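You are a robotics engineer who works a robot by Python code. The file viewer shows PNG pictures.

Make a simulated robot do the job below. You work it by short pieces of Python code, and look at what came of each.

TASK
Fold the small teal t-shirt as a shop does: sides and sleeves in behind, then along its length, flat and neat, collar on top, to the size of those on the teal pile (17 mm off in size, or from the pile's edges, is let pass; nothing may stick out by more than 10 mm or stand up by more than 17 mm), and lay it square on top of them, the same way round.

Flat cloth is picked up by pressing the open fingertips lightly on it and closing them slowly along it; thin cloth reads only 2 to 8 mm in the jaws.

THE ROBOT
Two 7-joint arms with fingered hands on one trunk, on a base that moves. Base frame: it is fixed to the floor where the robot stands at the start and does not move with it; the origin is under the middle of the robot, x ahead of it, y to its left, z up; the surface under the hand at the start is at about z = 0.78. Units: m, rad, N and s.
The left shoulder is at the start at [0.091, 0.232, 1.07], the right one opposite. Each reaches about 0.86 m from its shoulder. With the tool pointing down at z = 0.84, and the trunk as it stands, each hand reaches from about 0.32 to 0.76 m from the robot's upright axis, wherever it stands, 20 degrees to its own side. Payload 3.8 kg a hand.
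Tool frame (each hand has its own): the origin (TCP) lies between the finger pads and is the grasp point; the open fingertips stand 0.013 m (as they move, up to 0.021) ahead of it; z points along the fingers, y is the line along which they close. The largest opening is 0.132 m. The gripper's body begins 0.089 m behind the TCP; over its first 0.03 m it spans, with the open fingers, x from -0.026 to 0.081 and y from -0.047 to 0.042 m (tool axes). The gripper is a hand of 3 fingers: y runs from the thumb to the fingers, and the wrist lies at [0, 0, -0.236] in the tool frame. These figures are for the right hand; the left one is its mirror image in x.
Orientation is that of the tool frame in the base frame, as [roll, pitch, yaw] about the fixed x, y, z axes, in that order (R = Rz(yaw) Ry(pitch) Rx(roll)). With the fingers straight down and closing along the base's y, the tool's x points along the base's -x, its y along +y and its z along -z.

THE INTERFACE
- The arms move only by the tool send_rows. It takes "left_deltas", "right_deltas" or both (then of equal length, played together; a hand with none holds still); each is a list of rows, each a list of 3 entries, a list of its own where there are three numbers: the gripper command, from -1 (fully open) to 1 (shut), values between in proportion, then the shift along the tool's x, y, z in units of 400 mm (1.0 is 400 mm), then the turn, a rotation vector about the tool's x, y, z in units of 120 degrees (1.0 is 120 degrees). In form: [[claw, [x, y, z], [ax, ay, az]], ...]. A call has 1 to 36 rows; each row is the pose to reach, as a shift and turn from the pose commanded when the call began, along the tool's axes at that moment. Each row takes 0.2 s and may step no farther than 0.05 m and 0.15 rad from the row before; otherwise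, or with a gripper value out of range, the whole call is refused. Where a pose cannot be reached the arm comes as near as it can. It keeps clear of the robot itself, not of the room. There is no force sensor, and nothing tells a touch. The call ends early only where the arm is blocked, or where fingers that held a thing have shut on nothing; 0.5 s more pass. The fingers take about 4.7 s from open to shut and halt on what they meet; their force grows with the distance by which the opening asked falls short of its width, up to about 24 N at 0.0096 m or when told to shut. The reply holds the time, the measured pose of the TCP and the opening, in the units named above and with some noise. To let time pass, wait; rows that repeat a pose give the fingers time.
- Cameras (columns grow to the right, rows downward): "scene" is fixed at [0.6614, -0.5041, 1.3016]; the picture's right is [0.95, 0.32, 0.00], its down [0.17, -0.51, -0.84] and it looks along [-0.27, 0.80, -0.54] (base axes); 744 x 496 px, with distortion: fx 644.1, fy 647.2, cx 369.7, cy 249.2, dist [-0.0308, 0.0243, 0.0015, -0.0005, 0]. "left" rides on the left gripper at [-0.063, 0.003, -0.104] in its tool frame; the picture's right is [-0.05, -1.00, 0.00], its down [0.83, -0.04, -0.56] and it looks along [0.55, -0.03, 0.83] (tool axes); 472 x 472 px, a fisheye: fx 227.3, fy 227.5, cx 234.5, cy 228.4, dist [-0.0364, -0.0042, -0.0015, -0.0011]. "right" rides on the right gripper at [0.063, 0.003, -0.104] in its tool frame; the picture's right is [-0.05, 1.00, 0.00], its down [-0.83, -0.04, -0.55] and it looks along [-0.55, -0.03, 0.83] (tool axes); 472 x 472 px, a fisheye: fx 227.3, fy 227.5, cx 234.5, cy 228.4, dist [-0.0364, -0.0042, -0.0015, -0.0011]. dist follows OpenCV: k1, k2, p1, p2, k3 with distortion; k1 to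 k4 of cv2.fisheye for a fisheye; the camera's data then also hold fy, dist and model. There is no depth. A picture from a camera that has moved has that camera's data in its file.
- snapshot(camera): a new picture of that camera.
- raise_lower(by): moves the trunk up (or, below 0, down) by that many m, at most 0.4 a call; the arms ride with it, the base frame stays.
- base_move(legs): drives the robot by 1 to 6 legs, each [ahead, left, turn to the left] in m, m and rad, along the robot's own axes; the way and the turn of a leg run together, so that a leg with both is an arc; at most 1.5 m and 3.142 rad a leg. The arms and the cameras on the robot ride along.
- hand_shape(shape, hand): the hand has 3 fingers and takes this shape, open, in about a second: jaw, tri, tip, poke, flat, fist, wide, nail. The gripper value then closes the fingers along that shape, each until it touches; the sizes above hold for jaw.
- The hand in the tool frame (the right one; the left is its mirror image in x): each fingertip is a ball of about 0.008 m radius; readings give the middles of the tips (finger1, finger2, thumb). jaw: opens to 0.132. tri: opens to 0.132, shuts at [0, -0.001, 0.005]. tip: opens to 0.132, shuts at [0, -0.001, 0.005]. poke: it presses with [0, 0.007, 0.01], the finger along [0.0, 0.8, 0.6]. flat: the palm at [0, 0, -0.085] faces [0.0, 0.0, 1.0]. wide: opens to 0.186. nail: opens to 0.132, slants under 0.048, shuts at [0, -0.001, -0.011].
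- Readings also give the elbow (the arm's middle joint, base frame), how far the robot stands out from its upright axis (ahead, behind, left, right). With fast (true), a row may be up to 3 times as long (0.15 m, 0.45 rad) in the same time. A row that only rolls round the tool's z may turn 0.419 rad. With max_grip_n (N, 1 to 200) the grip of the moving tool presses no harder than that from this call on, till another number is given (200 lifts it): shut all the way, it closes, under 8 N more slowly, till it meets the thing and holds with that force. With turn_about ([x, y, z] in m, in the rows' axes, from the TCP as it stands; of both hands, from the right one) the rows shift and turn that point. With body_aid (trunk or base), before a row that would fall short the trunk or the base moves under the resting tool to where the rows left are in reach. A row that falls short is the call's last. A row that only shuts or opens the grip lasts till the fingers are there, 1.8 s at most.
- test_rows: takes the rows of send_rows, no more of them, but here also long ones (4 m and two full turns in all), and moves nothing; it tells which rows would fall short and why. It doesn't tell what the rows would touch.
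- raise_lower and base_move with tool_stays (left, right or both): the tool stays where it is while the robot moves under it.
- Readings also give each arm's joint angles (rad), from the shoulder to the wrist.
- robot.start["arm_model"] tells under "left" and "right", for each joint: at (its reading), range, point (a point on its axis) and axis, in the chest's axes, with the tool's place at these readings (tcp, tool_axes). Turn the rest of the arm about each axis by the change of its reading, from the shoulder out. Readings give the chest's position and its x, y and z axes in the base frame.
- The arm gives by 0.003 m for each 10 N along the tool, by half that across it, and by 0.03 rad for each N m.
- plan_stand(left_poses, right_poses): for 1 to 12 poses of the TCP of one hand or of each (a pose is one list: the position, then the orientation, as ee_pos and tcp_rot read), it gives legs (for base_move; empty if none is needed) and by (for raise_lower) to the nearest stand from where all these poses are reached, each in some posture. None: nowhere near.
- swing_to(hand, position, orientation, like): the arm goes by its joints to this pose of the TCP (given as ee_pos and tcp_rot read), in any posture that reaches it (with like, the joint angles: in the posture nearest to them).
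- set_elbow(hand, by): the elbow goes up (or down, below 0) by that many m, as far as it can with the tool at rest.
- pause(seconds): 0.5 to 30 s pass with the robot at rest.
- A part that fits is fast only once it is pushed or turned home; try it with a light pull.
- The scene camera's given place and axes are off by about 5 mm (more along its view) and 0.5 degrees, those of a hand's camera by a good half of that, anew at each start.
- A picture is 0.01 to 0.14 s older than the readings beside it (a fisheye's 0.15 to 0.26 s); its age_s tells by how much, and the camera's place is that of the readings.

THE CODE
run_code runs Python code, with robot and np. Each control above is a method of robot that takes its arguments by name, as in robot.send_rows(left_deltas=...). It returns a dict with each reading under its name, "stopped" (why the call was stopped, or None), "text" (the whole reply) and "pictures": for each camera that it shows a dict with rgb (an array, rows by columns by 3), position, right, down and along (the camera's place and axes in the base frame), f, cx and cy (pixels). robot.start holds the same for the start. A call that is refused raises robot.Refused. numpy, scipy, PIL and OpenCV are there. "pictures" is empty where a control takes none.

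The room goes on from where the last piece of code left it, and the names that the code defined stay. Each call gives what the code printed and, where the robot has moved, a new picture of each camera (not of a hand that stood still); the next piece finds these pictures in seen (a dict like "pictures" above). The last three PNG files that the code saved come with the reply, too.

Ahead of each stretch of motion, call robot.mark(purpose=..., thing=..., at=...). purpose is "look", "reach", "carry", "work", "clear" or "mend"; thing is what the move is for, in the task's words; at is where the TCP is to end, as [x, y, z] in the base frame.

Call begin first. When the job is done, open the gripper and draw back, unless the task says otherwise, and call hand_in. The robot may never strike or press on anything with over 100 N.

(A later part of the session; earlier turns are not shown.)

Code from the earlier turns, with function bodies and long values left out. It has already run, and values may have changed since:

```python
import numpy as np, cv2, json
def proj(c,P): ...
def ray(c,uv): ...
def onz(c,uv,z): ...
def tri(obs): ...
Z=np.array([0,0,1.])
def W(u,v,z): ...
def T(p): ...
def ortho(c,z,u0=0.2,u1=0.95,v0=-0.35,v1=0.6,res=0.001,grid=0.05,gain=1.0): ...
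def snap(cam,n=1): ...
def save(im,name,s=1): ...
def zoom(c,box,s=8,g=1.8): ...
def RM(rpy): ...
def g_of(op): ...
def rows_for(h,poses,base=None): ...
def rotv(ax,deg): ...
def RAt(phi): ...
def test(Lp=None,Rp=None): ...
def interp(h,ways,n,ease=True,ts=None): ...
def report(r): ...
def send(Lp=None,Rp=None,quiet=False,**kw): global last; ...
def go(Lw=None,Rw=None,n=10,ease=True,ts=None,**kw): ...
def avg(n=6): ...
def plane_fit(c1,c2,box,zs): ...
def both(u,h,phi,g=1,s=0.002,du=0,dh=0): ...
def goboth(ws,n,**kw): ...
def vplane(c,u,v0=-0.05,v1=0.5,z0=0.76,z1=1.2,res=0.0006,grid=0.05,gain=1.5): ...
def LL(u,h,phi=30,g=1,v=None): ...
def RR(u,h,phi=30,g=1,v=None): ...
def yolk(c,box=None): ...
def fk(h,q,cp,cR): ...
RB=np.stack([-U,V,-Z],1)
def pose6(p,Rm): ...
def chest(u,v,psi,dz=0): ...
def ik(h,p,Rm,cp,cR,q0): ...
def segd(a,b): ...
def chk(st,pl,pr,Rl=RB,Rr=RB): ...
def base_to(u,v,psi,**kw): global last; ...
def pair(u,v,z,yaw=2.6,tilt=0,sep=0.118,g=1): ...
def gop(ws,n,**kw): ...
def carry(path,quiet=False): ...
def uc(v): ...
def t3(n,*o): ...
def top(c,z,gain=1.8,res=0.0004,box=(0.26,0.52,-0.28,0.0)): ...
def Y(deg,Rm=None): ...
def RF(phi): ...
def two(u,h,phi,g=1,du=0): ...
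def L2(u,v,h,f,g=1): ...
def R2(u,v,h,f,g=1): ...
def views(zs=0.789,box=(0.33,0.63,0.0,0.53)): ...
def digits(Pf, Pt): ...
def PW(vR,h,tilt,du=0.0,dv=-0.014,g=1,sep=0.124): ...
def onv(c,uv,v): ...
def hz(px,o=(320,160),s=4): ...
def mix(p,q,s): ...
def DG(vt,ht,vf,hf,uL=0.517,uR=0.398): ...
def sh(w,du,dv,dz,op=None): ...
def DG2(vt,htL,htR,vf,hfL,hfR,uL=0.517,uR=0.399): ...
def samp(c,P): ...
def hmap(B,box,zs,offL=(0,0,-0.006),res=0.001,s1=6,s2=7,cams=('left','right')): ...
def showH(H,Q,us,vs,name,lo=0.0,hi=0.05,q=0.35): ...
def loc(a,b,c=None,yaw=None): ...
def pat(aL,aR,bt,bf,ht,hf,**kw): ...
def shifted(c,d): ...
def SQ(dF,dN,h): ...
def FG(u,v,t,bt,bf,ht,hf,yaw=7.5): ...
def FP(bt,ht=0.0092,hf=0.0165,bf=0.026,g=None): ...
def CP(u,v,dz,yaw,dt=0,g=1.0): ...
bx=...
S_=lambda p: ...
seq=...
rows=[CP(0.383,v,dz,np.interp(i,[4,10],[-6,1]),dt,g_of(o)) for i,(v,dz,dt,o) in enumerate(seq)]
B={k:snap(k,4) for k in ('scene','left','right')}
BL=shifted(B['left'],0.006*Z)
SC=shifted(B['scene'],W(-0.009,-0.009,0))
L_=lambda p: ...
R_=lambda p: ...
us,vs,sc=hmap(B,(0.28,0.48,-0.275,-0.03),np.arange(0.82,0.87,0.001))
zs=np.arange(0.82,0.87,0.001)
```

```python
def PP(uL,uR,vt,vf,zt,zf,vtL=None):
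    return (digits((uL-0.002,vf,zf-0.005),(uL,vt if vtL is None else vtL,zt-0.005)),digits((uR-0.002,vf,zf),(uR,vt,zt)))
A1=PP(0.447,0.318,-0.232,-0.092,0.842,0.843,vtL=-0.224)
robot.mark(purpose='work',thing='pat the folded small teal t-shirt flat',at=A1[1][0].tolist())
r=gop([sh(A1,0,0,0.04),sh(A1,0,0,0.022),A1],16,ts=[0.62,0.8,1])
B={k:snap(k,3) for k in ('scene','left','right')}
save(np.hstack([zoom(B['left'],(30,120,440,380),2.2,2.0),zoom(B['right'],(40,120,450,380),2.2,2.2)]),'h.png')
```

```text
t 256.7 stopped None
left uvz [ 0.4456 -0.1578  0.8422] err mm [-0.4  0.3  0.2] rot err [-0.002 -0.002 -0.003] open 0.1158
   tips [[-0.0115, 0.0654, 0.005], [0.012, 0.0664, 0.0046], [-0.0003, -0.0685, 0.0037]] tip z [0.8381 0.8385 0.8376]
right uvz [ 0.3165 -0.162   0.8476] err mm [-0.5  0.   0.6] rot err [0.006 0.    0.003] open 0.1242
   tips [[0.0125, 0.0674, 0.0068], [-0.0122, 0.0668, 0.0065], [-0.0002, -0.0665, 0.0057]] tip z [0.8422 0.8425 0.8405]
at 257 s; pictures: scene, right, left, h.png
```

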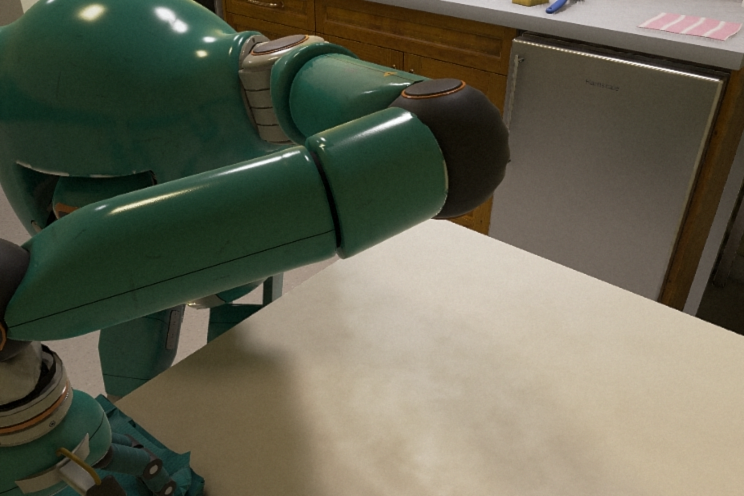

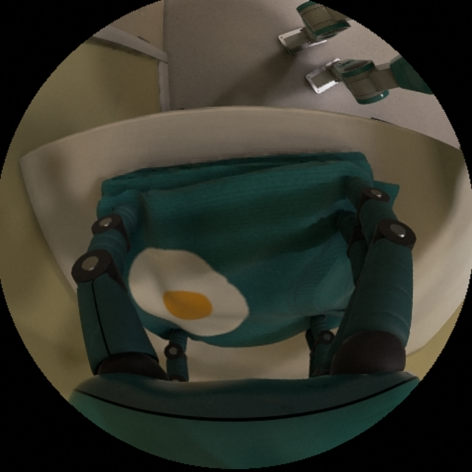

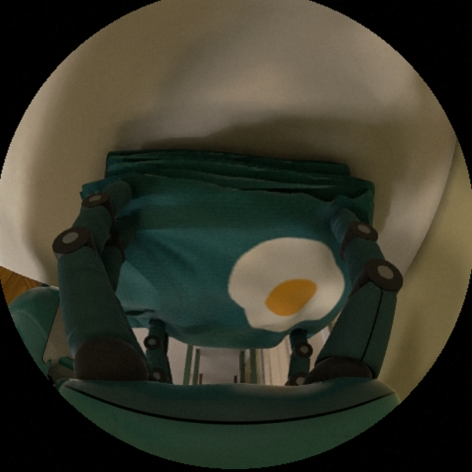

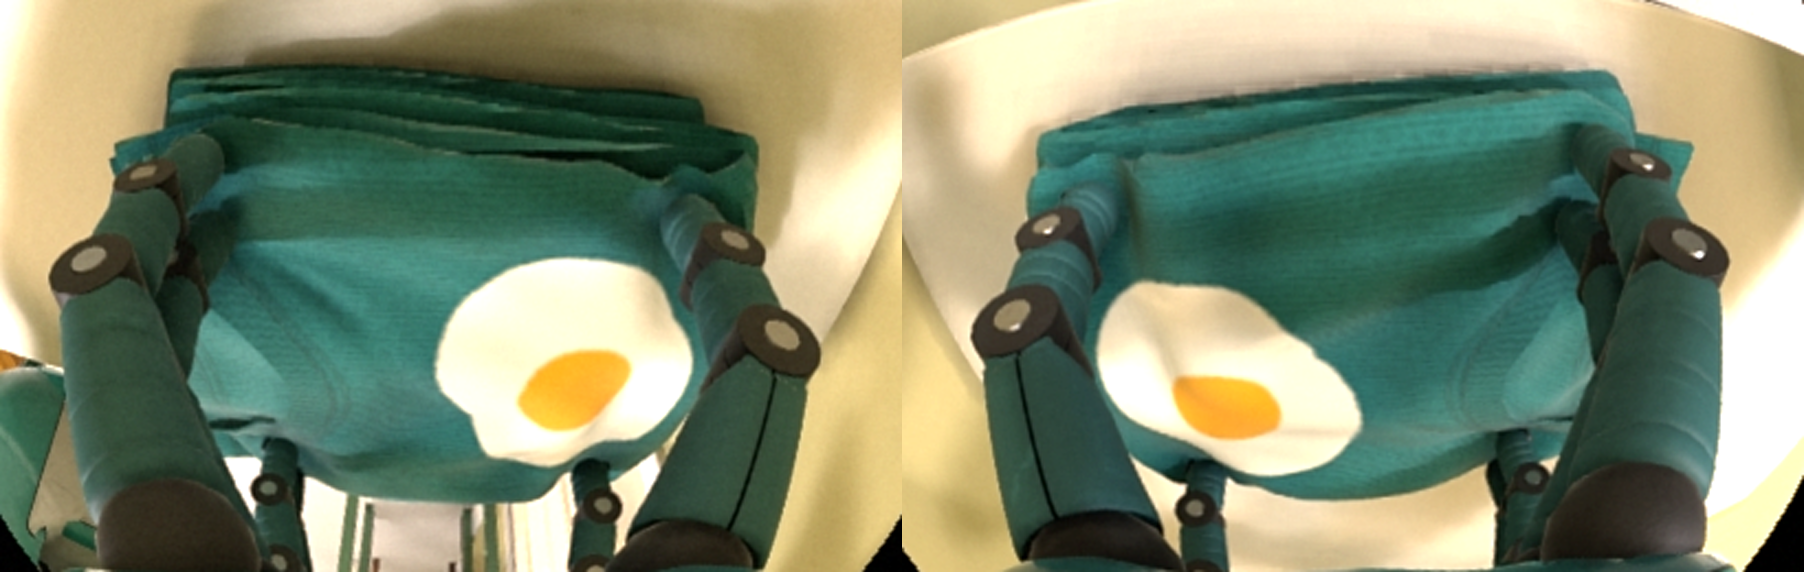

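```python
A1b=sh(A1,0,0,-0.0025)
r=gop([A1b],1)
```

```text
t 257.3 stopped None
left uvz [ 0.4457 -0.1576  0.8405] err mm [-0.3  0.5  1. ] rot err [-0.003 -0.002 -0.001] open 0.1158
   tips [[-0.0115, 0.0654, 0.005], [0.0118, 0.0664, 0.0047], [-0.0003, -0.0685, 0.0037]] tip z [0.8363 0.8366 0.8359]
right uvz [ 0.3163 -0.1617  0.8454] err mm [-0.7  0.4  0.9] rot err [ 0.005 -0.001  0.003] open 0.1203
   tips [[0.0113, 0.0672, 0.0056], [-0.0122, 0.0668, 0.0065], [-0.0006, -0.0688, 0.0053]] tip z [0.8411 0.8402 0.8388]
at 257 s; pictures: scene, right
```

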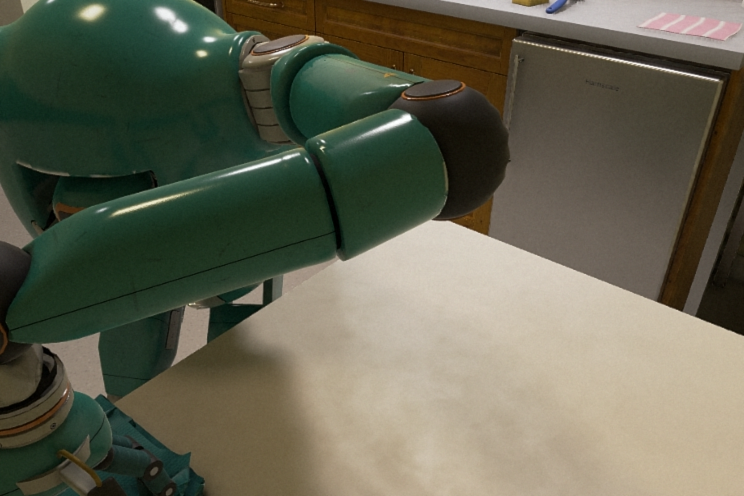

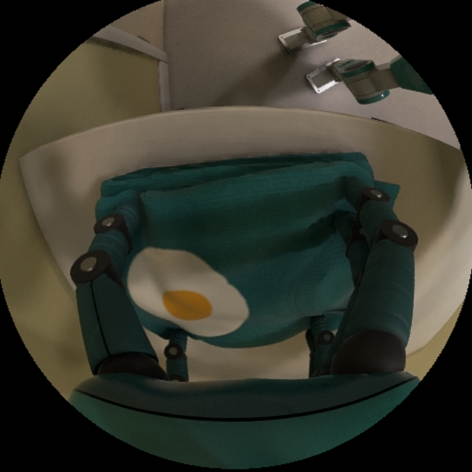

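```python
def PL(u,vt,vf,zt,zf): return digits((u-0.002,vf,zf),(u,vt,zt))
def up(x,d): return (x[0]+d*Z,x[1],x[2])
M1=PL(0.383,-0.228,-0.128,0.8365,0.839)
Rside=(W(0.235,-0.14,0.905),A1[1][1],A1[1][2])
robot.mark(purpose='work',thing='pat the folded small teal t-shirt flat',at=M1[0].tolist())
Lw=[up(A1b[0],0.03),up(mix((A1b[0],),(M1,),0.5)[0],0.042),up(M1,0.028),M1]
Rw=[up(A1b[1],0.03),(W(0.275,-0.152,0.897),A1[1][1],A1[1][2]),(W(0.242,-0.142,0.904),A1[1][1],A1[1][2]),Rside]
r=go(Lw,Rw,n=12,ts=[0.22,0.48,0.75,1])
B={k:snap(k,3) for k in ('scene','left','right')}
save(np.hstack([zoom(B['left'],(30,120,440,380),2.2,2.0),zoom(B['right'],(40,120,450,380),2.2,2.2)]),'h.png')
```

```text
t 260.2 stopped None
left uvz [ 0.3817 -0.1778  0.8429] err mm [-0.3  0.4  0.7] rot err [ 0.001  0.    -0.006] open 0.0784
   tips [[-0.011, 0.046, 0.0048], [0.0122, 0.0452, 0.0052], [-0.0003, -0.0473, 0.0045]] tip z [0.8397 0.8393 0.8367]
right uvz [ 0.2345 -0.1395  0.905 ] err mm [-0.5  0.5 -0. ] rot err [-0.001  0.002  0.003] open 0.1254
   tips [[0.0122, 0.0708, 0.0065], [-0.0118, 0.0699, 0.0053], [0.0004, -0.0711, 0.0051]] tip z [0.8995 0.9006 0.8989]
at 260 s; pictures: scene, right, left, h.png
```

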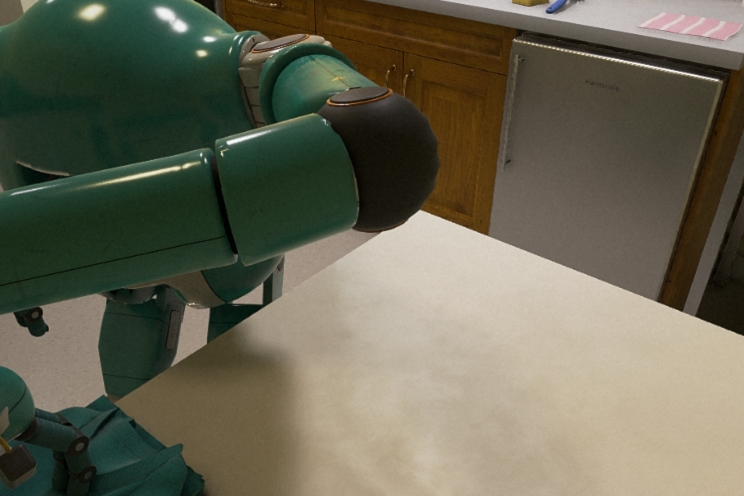

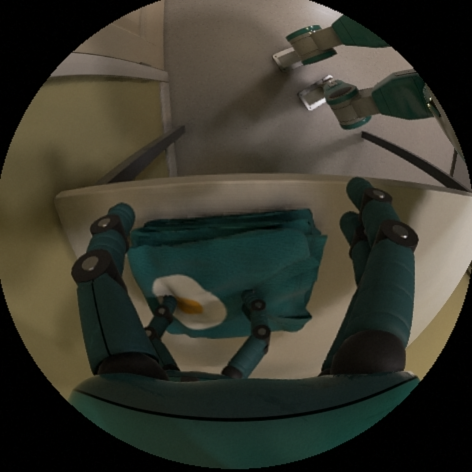

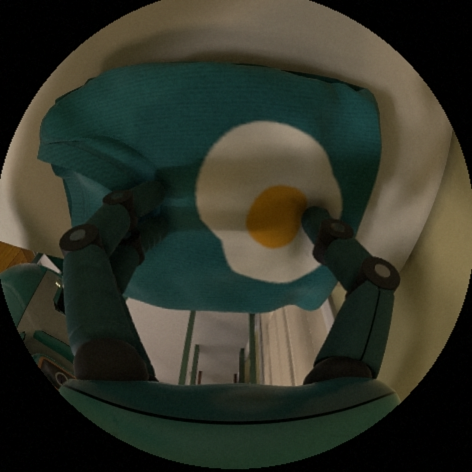

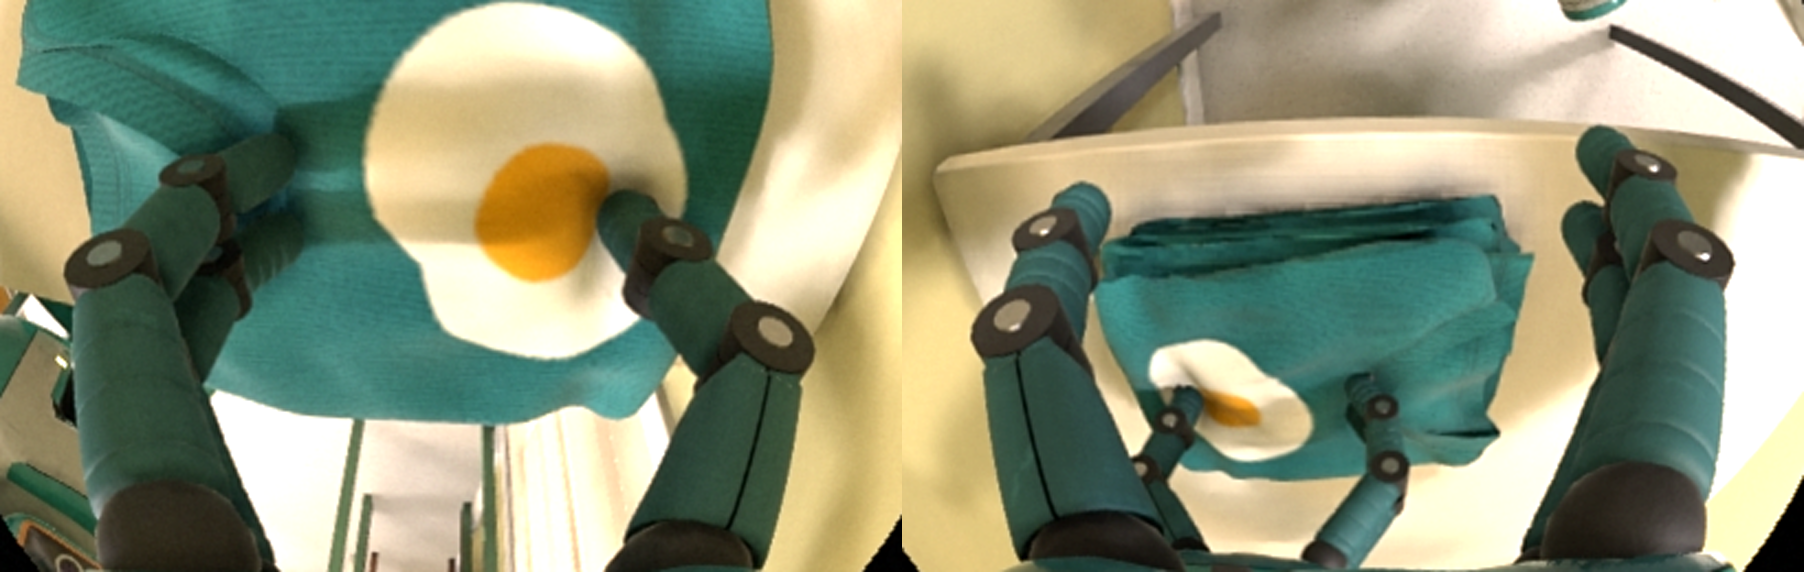

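```python
M2=PL(0.385,-0.244,-0.172,0.835,0.837)
r=go([up(M1,0.025),up(mix((M1,),(M2,),0.6)[0],0.034),up(M2,0.022),M2],None,n=10,ts=[0.25,0.52,0.75,1])
Lh=(W(0.47,-0.13,0.935),rotv(Z,1)@RB,g_of(0.115))
robot.mark(purpose='clear',thing='folded small teal t-shirt',at=Lh[0].tolist())
r=go([up(M2,0.04),Lh],None,n=12,ts=[0.3,1])
B={k:snap(k,5) for k in ('scene','left','right')}
save(np.hstack([zoom(B['left'],(130,160,370,340),3.7,2.0),zoom(B['right'],(110,190,350,370),3.7,2.2)]),'h.png')
save(np.hstack([top(B['left'],0.838,1.8,box=bx),top(B['right'],0.844,2.0,box=bx)]),'o.png')
save(zoom(B['scene'],(0,356,260,496),5,2.2),'z.png')
```

```text
t 263.3 stopped None
left uvz [ 0.3838 -0.2082  0.8415] err mm [-0.2  0.   1. ] rot err [-0.     0.005 -0.004] open 0.056
   tips [[-0.0116, 0.0357, 0.0045], [0.0121, 0.0371, 0.005], [0.0, -0.0374, 0.0035]] tip z [0.8384 0.8381 0.8364]
right uvz [ 0.2345 -0.1396  0.9053] err mm [-0.5  0.4  0.3] rot err [-0.001 -0.     0.003] open 0.1254
   tips [[0.0122, 0.0708, 0.0065], [-0.0118, 0.0699, 0.0053], [0.0004, -0.0711, 0.0051]] tip z [0.8998 0.901  0.8992]
t 266.4 stopped None
left uvz [ 0.47   -0.1299  0.9349] err mm [-0.   0.1 -0.1] rot err [-0.002  0.002 -0.001] open 0.1149
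   tips [[-0.0119, 0.0649, 0.0049], [0.0123, 0.0653, 0.0052], [0.0009, -0.0665, 0.0044]] tip z [0.9299 0.9296 0.9306]
right uvz [ 0.2345 -0.1398  0.9052] err mm [-0.5  0.2  0.2] rot err [-0.001  0.002  0.003] open 0.1254
   tips [[0.0122, 0.0708, 0.0065], [-0.0118, 0.0699, 0.0053], [0.0004, -0.0711, 0.0051]] tip z [0.8997 0.9008 0.8991]
at 266 s; pictures: scene, left, h.png, o.png, z.png
```

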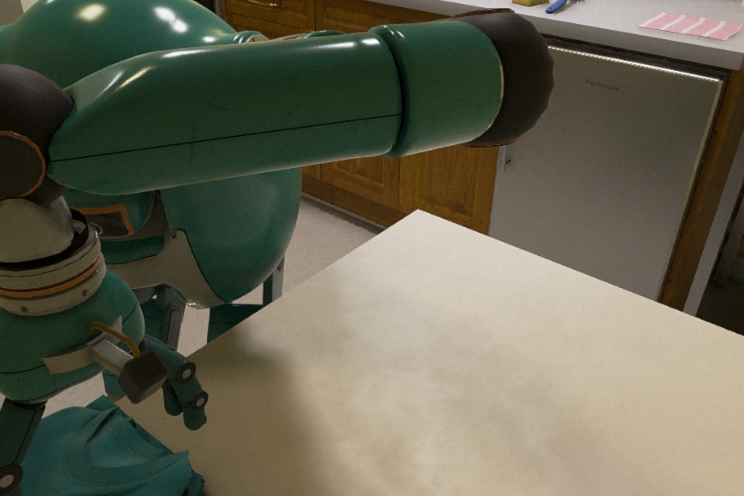

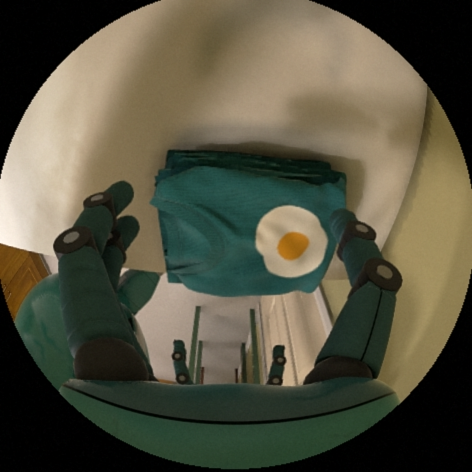

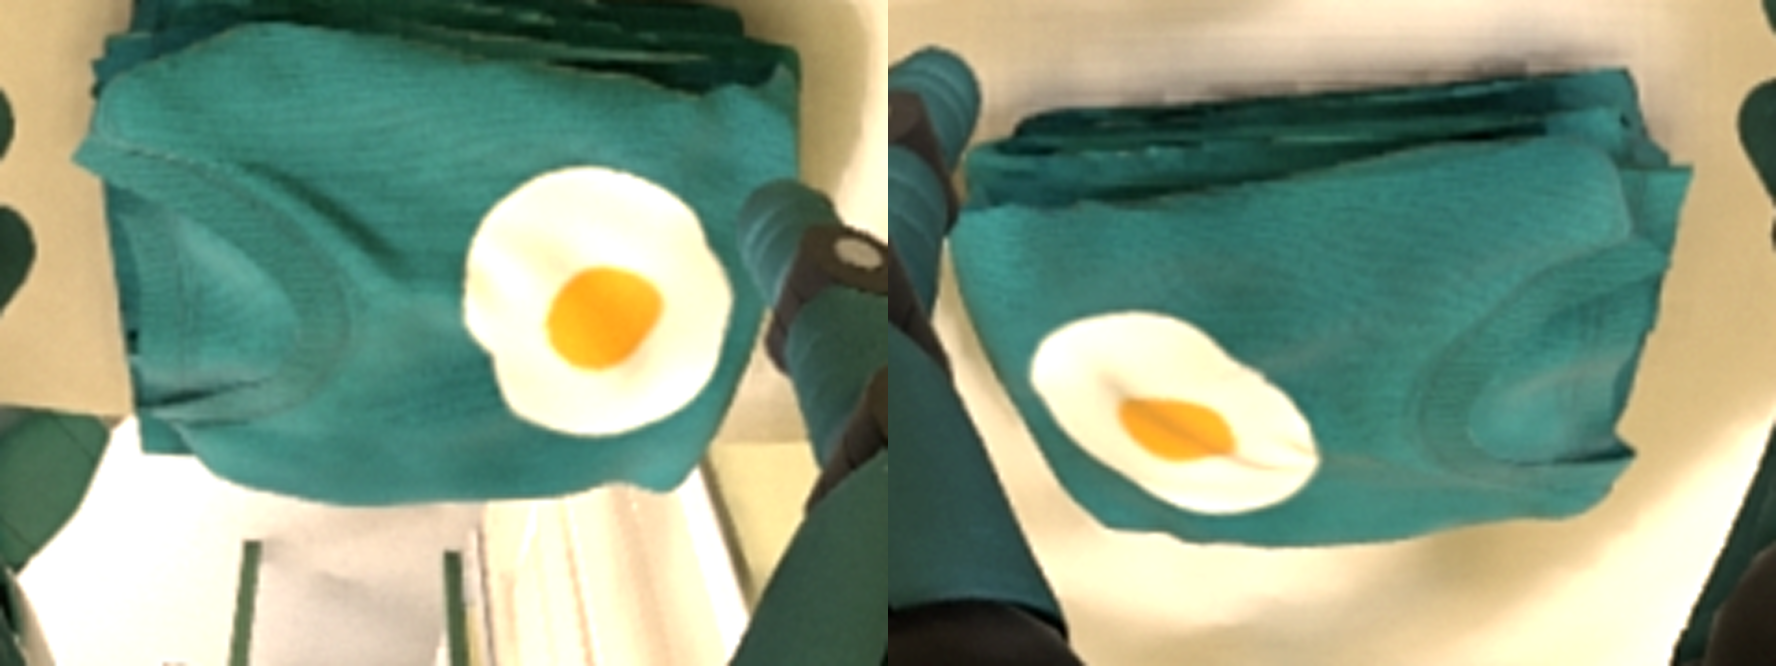

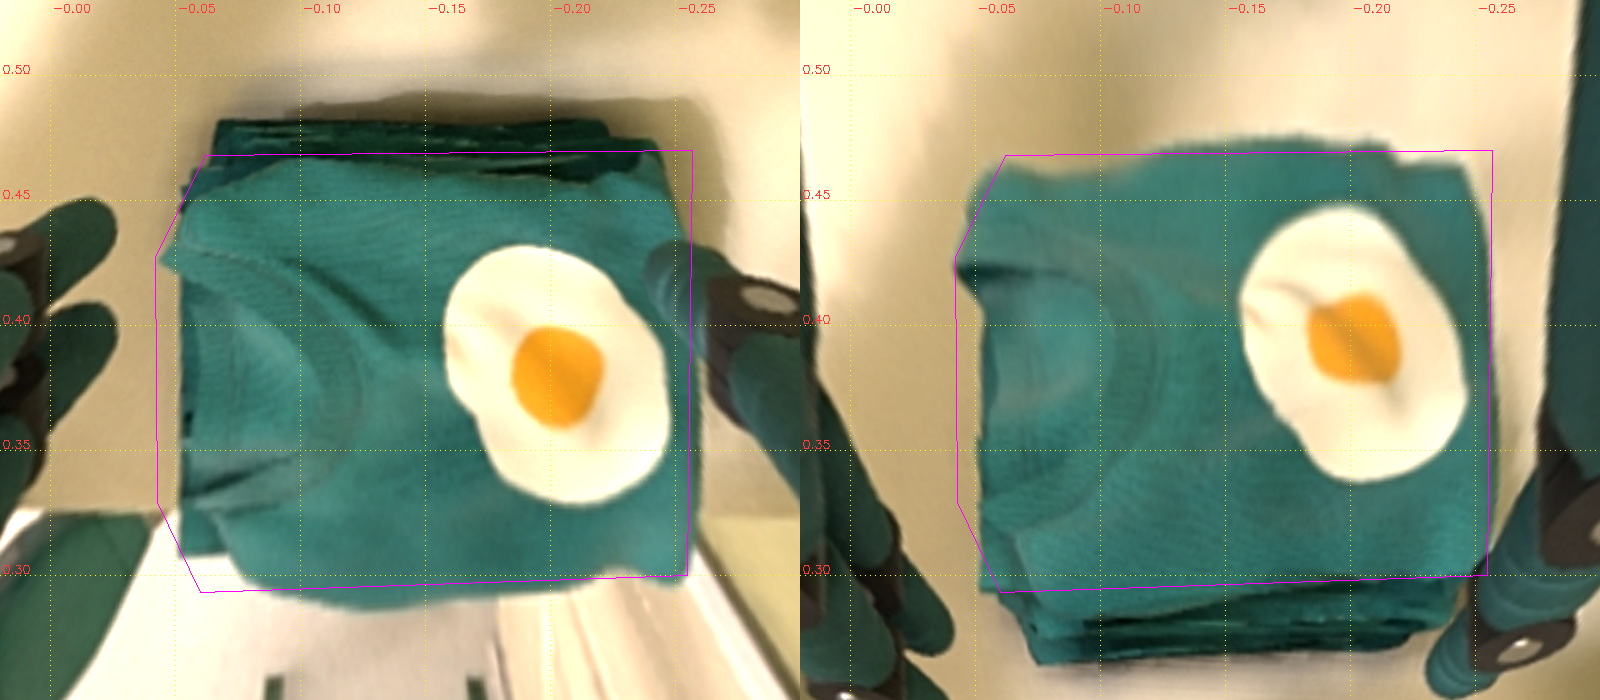

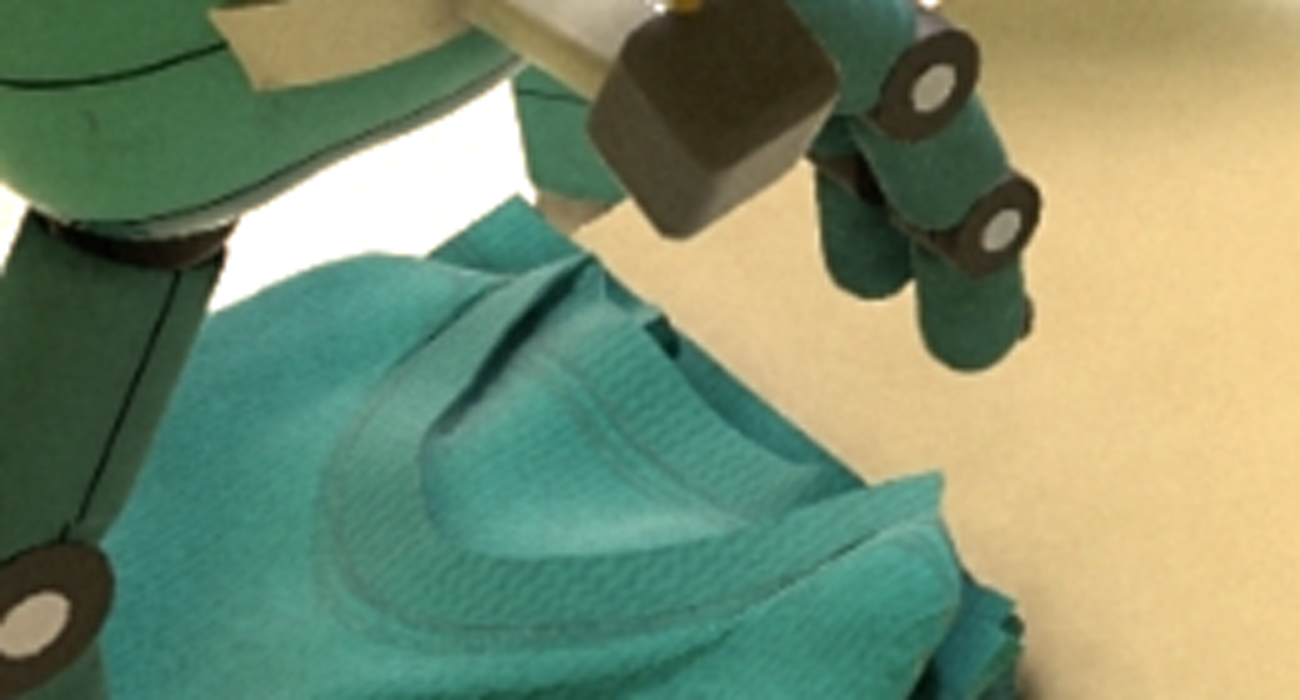

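```python
BL=shifted(B['left'],0.0055*Z)
L_=lambda p:(BL,hz(p,(130,160),3.7)); R_=lambda p:(B['right'],hz((p[0]-888,p[1]),(110,190),3.7))
t3('yolk',(BL,yolk(B['left'],(265,220,320,275))),(B['right'],yolk(B['right'],(160,285,220,325))))
for n,a,b in [('far neck',(72,157),(1635,456)),('near neck',(140,403),(1670,255)),('near hem',(143,452),(1692,169)),('near fold',(672,488),(962,212)),('far fold',(785,65),(1105,527)),('far bump',(735,87),(1160,535)),('white tip',(465,300),(1320,462)),('white notch',(492,357),(1270,383)),('collar low',(352,320),(1418,405)),('collar inner',(293,330),(1468,425)),('far seam',(97,135),(1615,482)),('near seam',(182,426),(1632,238))]:
    t3(n,L_(a),R_(b))
# heights along the egg white's outline
def white(c,box):
    a=c['rgb'].astype(float); m=(a[...,0]>0.8*a[...,1]).astype(np.float32); mm=np.zeros_like(m); mm[box[1]:box[3],box[0]:box[2]]=1
    n,lab=cv2.connectedComponents((m*mm).astype(np.uint8)); y=yolk(c,box).round().astype(int); return (lab==lab[y[1],y[0]]).astype(np.uint8)
wl=white(B['left'],(250,200,330,282)); wr=white(B['right'],(145,270,230,332))
cl=max(cv2.findContours(wl,0,1)[0],key=len)[:,0].astype(float); cr=max(cv2.findContours(wr,0,1)[0],key=len)[:,0].astype(float)
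a=np.array([T(p) for p in np.reshape(onz(BL,cl,0.846),(-1,3))]); b=np.array([T(p) for p in np.reshape(onz(B['right'],cr,0.846),(-1,3))])
print('white u range L',a[:,0].min().round(4),a[:,0].max().round(4),'R',b[:,0].min().round(4),b[:,0].max().round(4)); print(T(BL['position']),T(B['right']['position']))
zs=np.arange(0.822,0.87,0.001); us,vs,sc=hmap(B,(0.28,0.48,-0.275,-0.03),zs,offL=(0,0,-0.0055),s1=8,s2=8)
showH(zs[sc.argmax(0)]-0.82,sc.max(0),us,vs,'H.png')
```

```text
yolk [ 0.3854 -0.1996  0.8497] [[-0.2, -0.0], [-0.2, 0.0]]
far neck [ 0.4252 -0.042   0.8429] [[-1.5, 0.4], [-1.1, -0.2]]
near neck [ 0.3278 -0.0512  0.8398] [[-1.3, 0.4], [-1.6, -0.2]]
near hem [ 0.2995 -0.0488  0.8373] [[-0.7, 0.2], [-1.0, -0.2]]
near fold [ 0.3009 -0.2486  0.845 ] [[-1.4, -0.6], [-2.0, 0.7]]
far fold [ 0.4674 -0.2439  0.8409] [[2.3, 0.8], [1.5, -0.6]]
far bump [ 0.462  -0.2219  0.8481] [[-1.1, -0.3], [-0.8, 0.3]]
white tip [ 0.3945 -0.155   0.8572] [[-1.5, -0.2], [-1.3, 0.2]]
white notch [ 0.3658 -0.1681  0.8474] [[-1.1, -0.2], [-1.2, 0.2]]
collar low [ 0.3778 -0.124   0.8479] [[-1.5, 0.0], [-1.4, 0.1]]
collar inner [ 0.3792 -0.1081  0.8559] [[-0.5, 0.0], [-0.5, -0.0]]
far seam [ 0.4341 -0.0504  0.8473] [[-3.0, 0.7], [-2.2, -0.3]]
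near seam [ 0.3192 -0.0655  0.8411] [[-1.6, 0.4], [-2.0, -0.2]]
white u range L 0.3311 0.4334 R 0.3355 0.444
[ 0.53314085 -0.12500653  1.0439    ] [ 0.17204371 -0.13862803  1.01      ]
at 266 s; pictures: H.png
```

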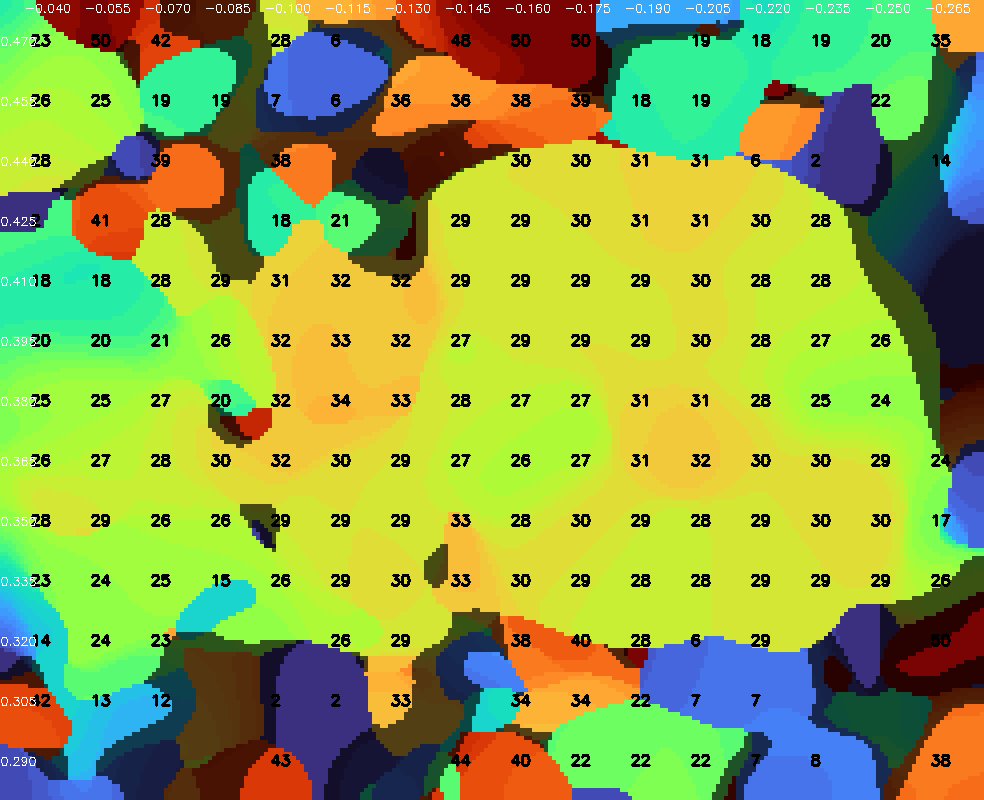

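```python
A2=PP(0.443,0.322,-0.192,-0.128,0.8405,0.842)
robot.mark(purpose='work',thing='pat the folded small teal t-shirt flat',at=A2[1][0].tolist())
r=gop([sh(A2,0,0,0.045),sh(A2,0,0,0.024),A2],19,ts=[0.68,0.84,1])
M3=PL(0.384,-0.197,-0.106,0.8355,0.8375)
Rside=(W(0.235,-0.13,0.905),A2[1][1],g_of(0.105))
Lw=[up(A2[0],0.03),up(mix((A2[0],),(M3,),0.55)[0],0.042),up(M3,0.028),M3]
Rw=[up(A2[1],0.03),(W(0.275,-0.148,0.897),A2[1][1],g_of(0.07)),(W(0.242,-0.134,0.904),A2[1][1],g_of(0.09)),Rside]
Lw[2]=(Lw[2][0],Lw[2][1],M3[2]); Lw[1]=(Lw[1][0],Lw[1][1],g_of(0.07))
r=go(Lw,Rw,n=13,ts=[0.22,0.5,0.76,1])
Lh=(W(0.47,-0.125,0.935),rotv(Z,1)@RB,g_of(0.125))
robot.mark(purpose='clear',thing='folded small teal t-shirt',at=Lh[0].tolist())
r=go([up(M3,0.04),Lh],None,n=11,ts=[0.3,1])
B={k:snap(k,5) for k in ('scene','left','right')}
save(np.hstack([zoom(B['left'],(130,135,370,315),3.7,2.0),zoom(B['right'],(100,190,340,370),3.7,2.2)]),'h.png')
save(np.hstack([top(B['left'],0.838,1.8,box=bx),top(B['right'],0.844,2.0,box=bx)]),'o.png')
us,vs,sc=hmap(B,(0.28,0.48,-0.275,-0.03),zs,offL=(0,0,-0.0055),s1=8,s2=8)
showH(zs[sc.argmax(0)]-0.82,sc.max(0),us,vs,'H.png')
```

```text
t 270.7 stopped None
left uvz [ 0.4421 -0.1597  0.8417] err mm [0.1 0.5 1. ] rot err [ 0.003 -0.001  0.002] open 0.0477
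   tips [[-0.0117, 0.0323, 0.0052], [0.0118, 0.0318, 0.0045], [-0.0008, -0.033, 0.0038]] tip z [0.8379 0.8385 0.8365]
right uvz [ 0.3211 -0.1597  0.8473] err mm [0.  0.5 1.6] rot err [ 0.002  0.002 -0.005] open 0.0486
   tips [[0.0124, 0.0317, 0.005], [-0.012, 0.0325, 0.0055], [-0.0001, -0.0333, 0.004]] tip z [0.8436 0.8431 0.842 ]
t 273.7 stopped None
left uvz [ 0.3825 -0.1515  0.8418] err mm [-0.5  0.2  0.8] rot err [ 0.001 -0.002  0.004] open 0.0752
   tips [[-0.0122, 0.0463, 0.0044], [0.0122, 0.0463, 0.0052], [-0.0002, -0.0469, 0.0037]] tip z [0.839  0.8381 0.8365]
right uvz [ 0.235  -0.1294  0.905 ] err mm [-0.   0.6  0. ] rot err [ 0.002  0.002 -0.005] open 0.103
   tips [[0.0119, 0.0596, 0.0063], [-0.0122, 0.0592, 0.0051], [0.0007, -0.0606, 0.0036]] tip z [0.9011 0.9023 0.8989]
t 276.4 stopped None
left uvz [ 0.47   -0.1248  0.9346] err mm [-0.   0.2 -0.4] rot err [-0.004 -0.    -0.003] open 0.1264
   tips [[-0.0121, 0.0709, 0.0062], [0.0121, 0.071, 0.0059], [0.0001, -0.072, 0.0059]] tip z [0.9281 0.9284 0.929 ]
right uvz [ 0.2346 -0.1299  0.9051] err mm [-0.4  0.1  0.1] rot err [ 0.003  0.002 -0.005] open 0.103
   tips [[0.0119, 0.0596, 0.0063], [-0.0122, 0.0592, 0.0051], [0.0003, -0.0622, 0.004]] tip z [0.9013 0.9024 0.8985]
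at 276 s; pictures: scene, right, left, h.png, o.png, H.png
```

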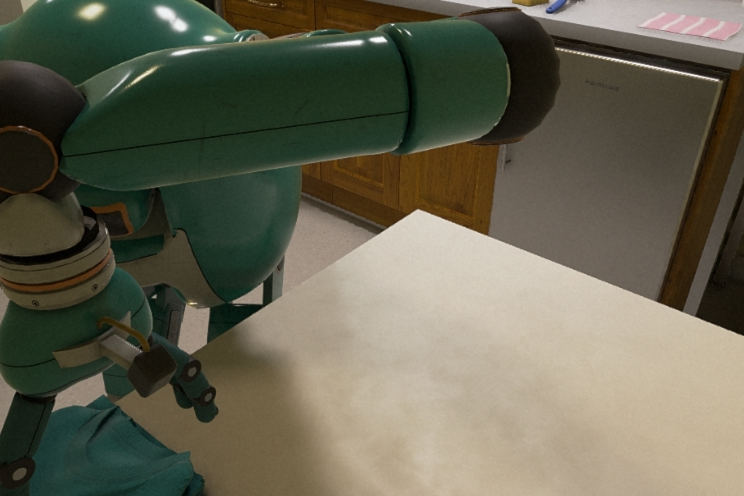

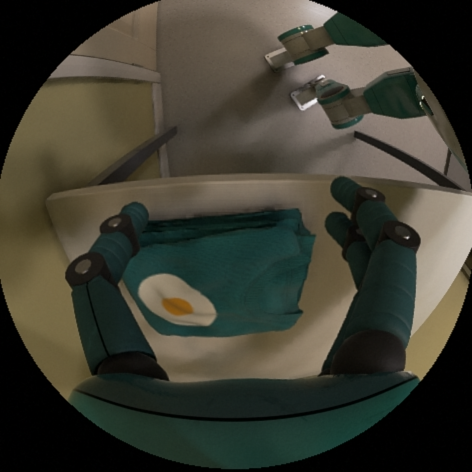

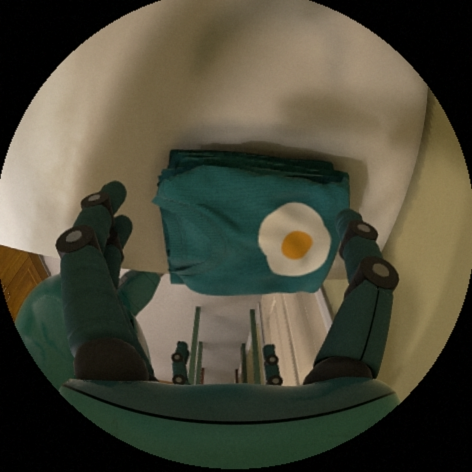

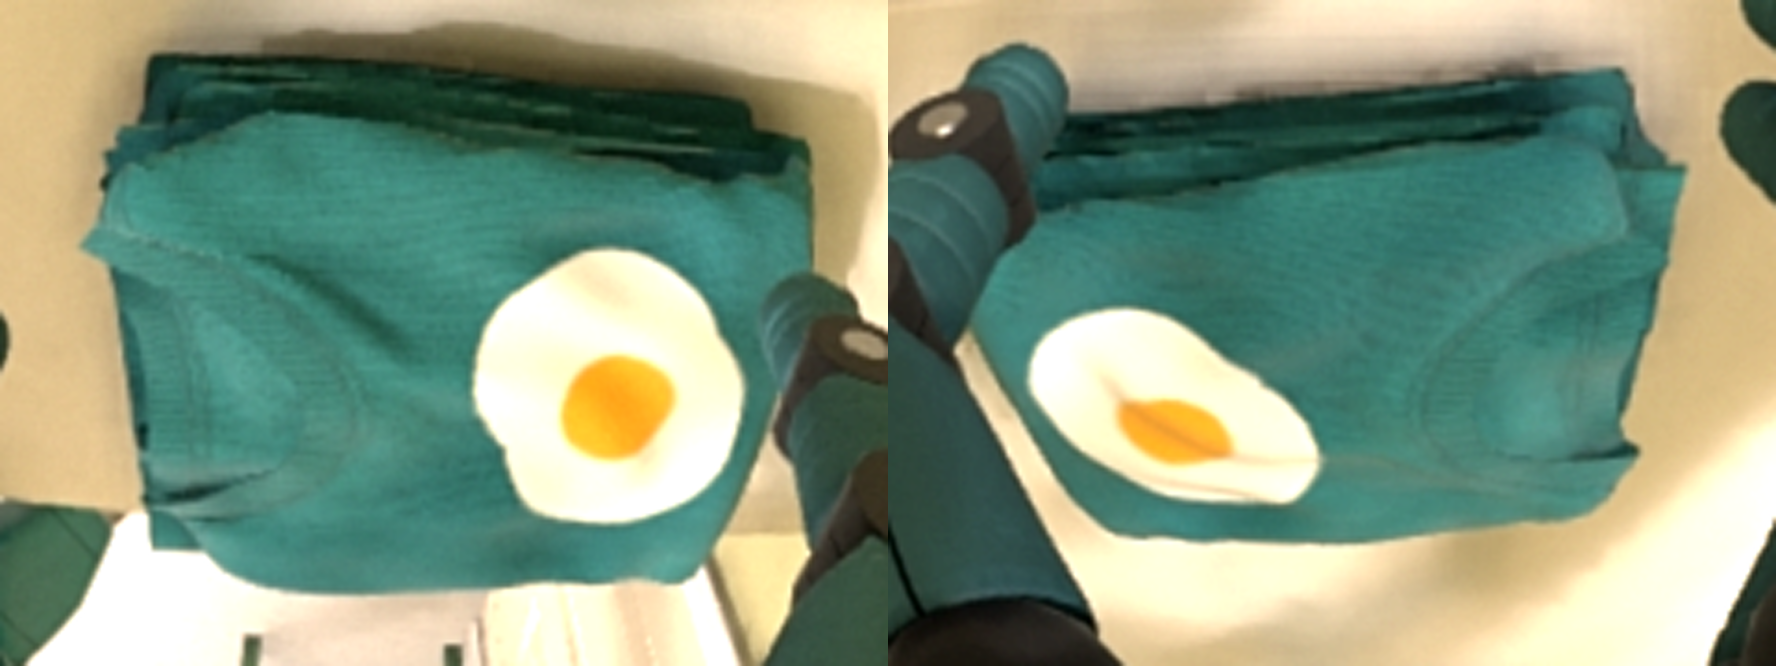

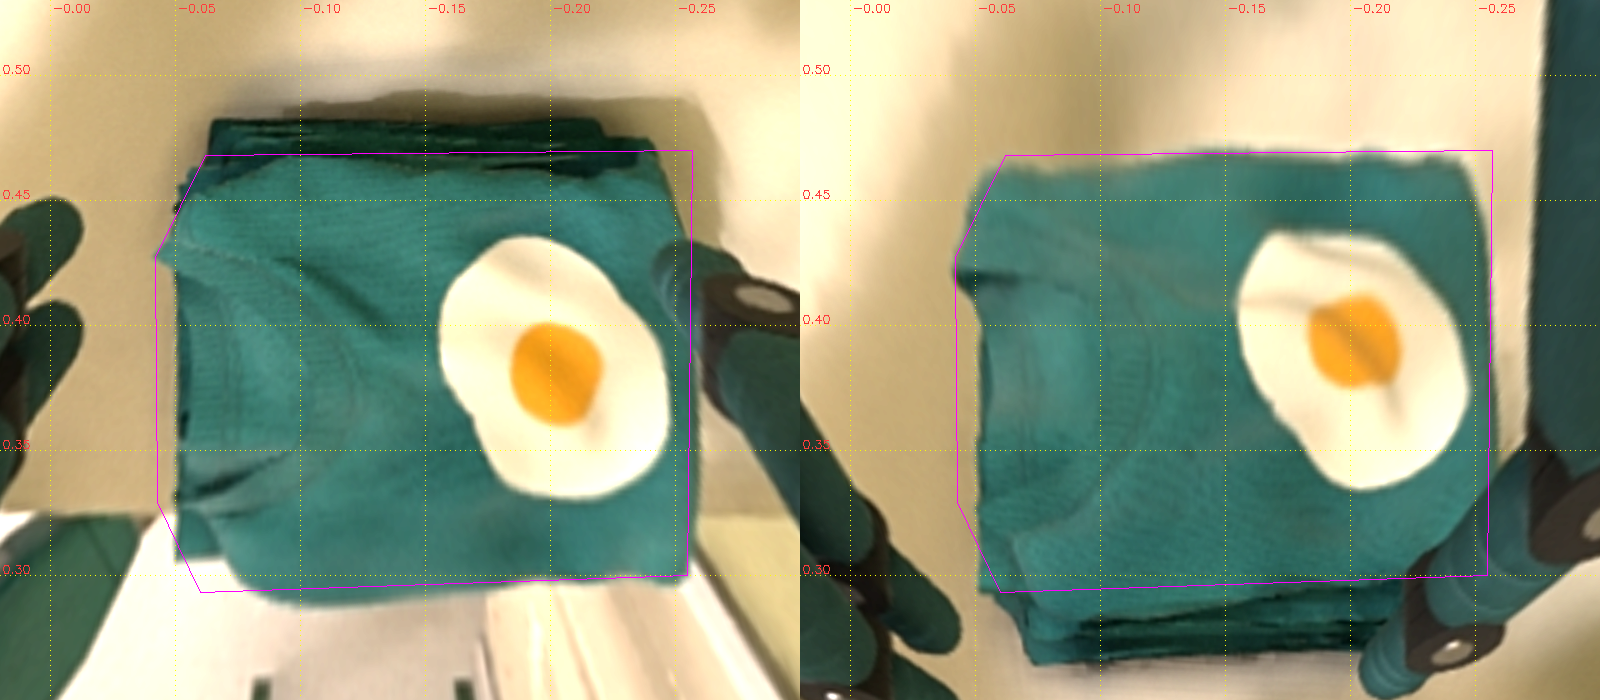

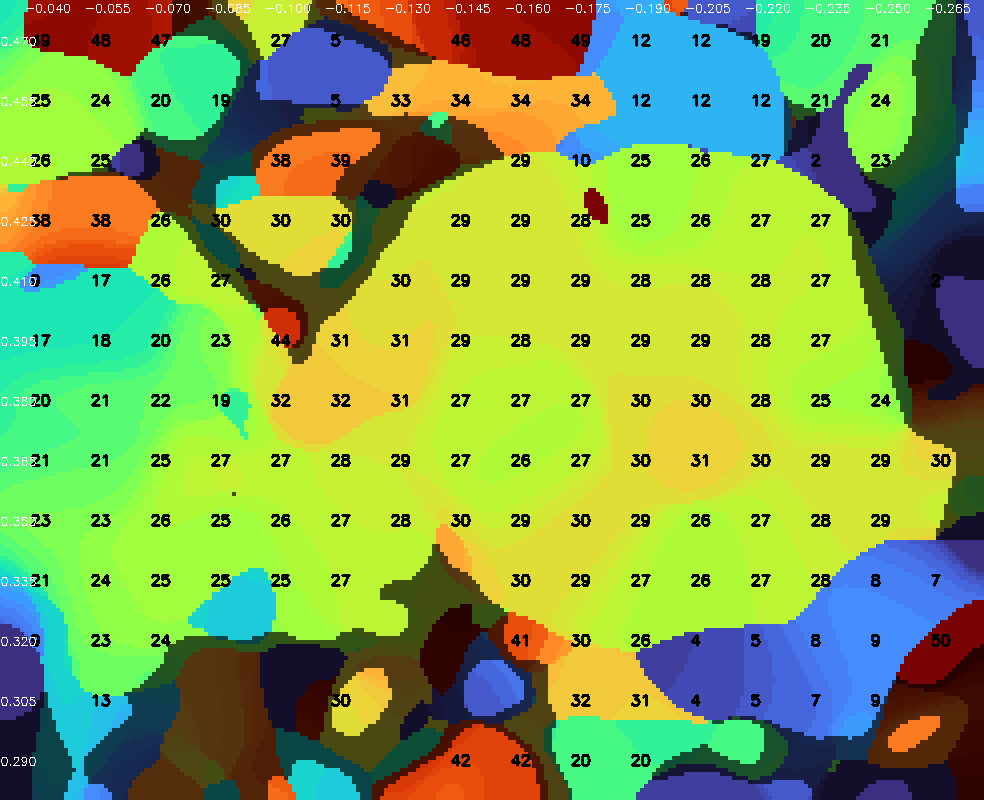

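```python
Le=(W(0.45,0.09,0.99),rotv(Z,-12)@RB,-1.0); Re=(W(0.23,-0.07,0.98),rotv(Z,-12)@RB,-1.0)
robot.mark(purpose='clear',thing='folded small teal t-shirt on the teal pile',at=Re[0].tolist())
r=go([Le],[Re],n=9)
B={k:snap(k,4) for k in ('scene','left','right')}
save(zoom(B['scene'],(0,356,260,496),5,2.2),'z.png')
save(np.hstack([top(B['left'],0.838,1.8,box=bx),top(B['right'],0.844,2.0,box=bx)]),'o.png')
```

```text
t 278.7 stopped None
left uvz [0.4499 0.0909 0.9902] err mm [-0.1  0.9  0.2] rot err [-0.004 -0.001  0.002] open 0.1318
   tips [[-0.0124, 0.0735, 0.0049], [0.012, 0.0741, 0.0044], [0.0, -0.0757, 0.004]] tip z [0.9851 0.9855 0.9865]
right uvz [ 0.2296 -0.0691  0.9799] err mm [-0.4  0.9 -0.1] rot err [-0.001  0.005  0.002] open 0.1315
   tips [[0.012, 0.0746, 0.006], [-0.011, 0.0744, 0.0052], [0.0001, -0.0742, 0.0045]] tip z [0.9738 0.9745 0.9755]
at 279 s; pictures: scene, right, left, z.png, o.png
```

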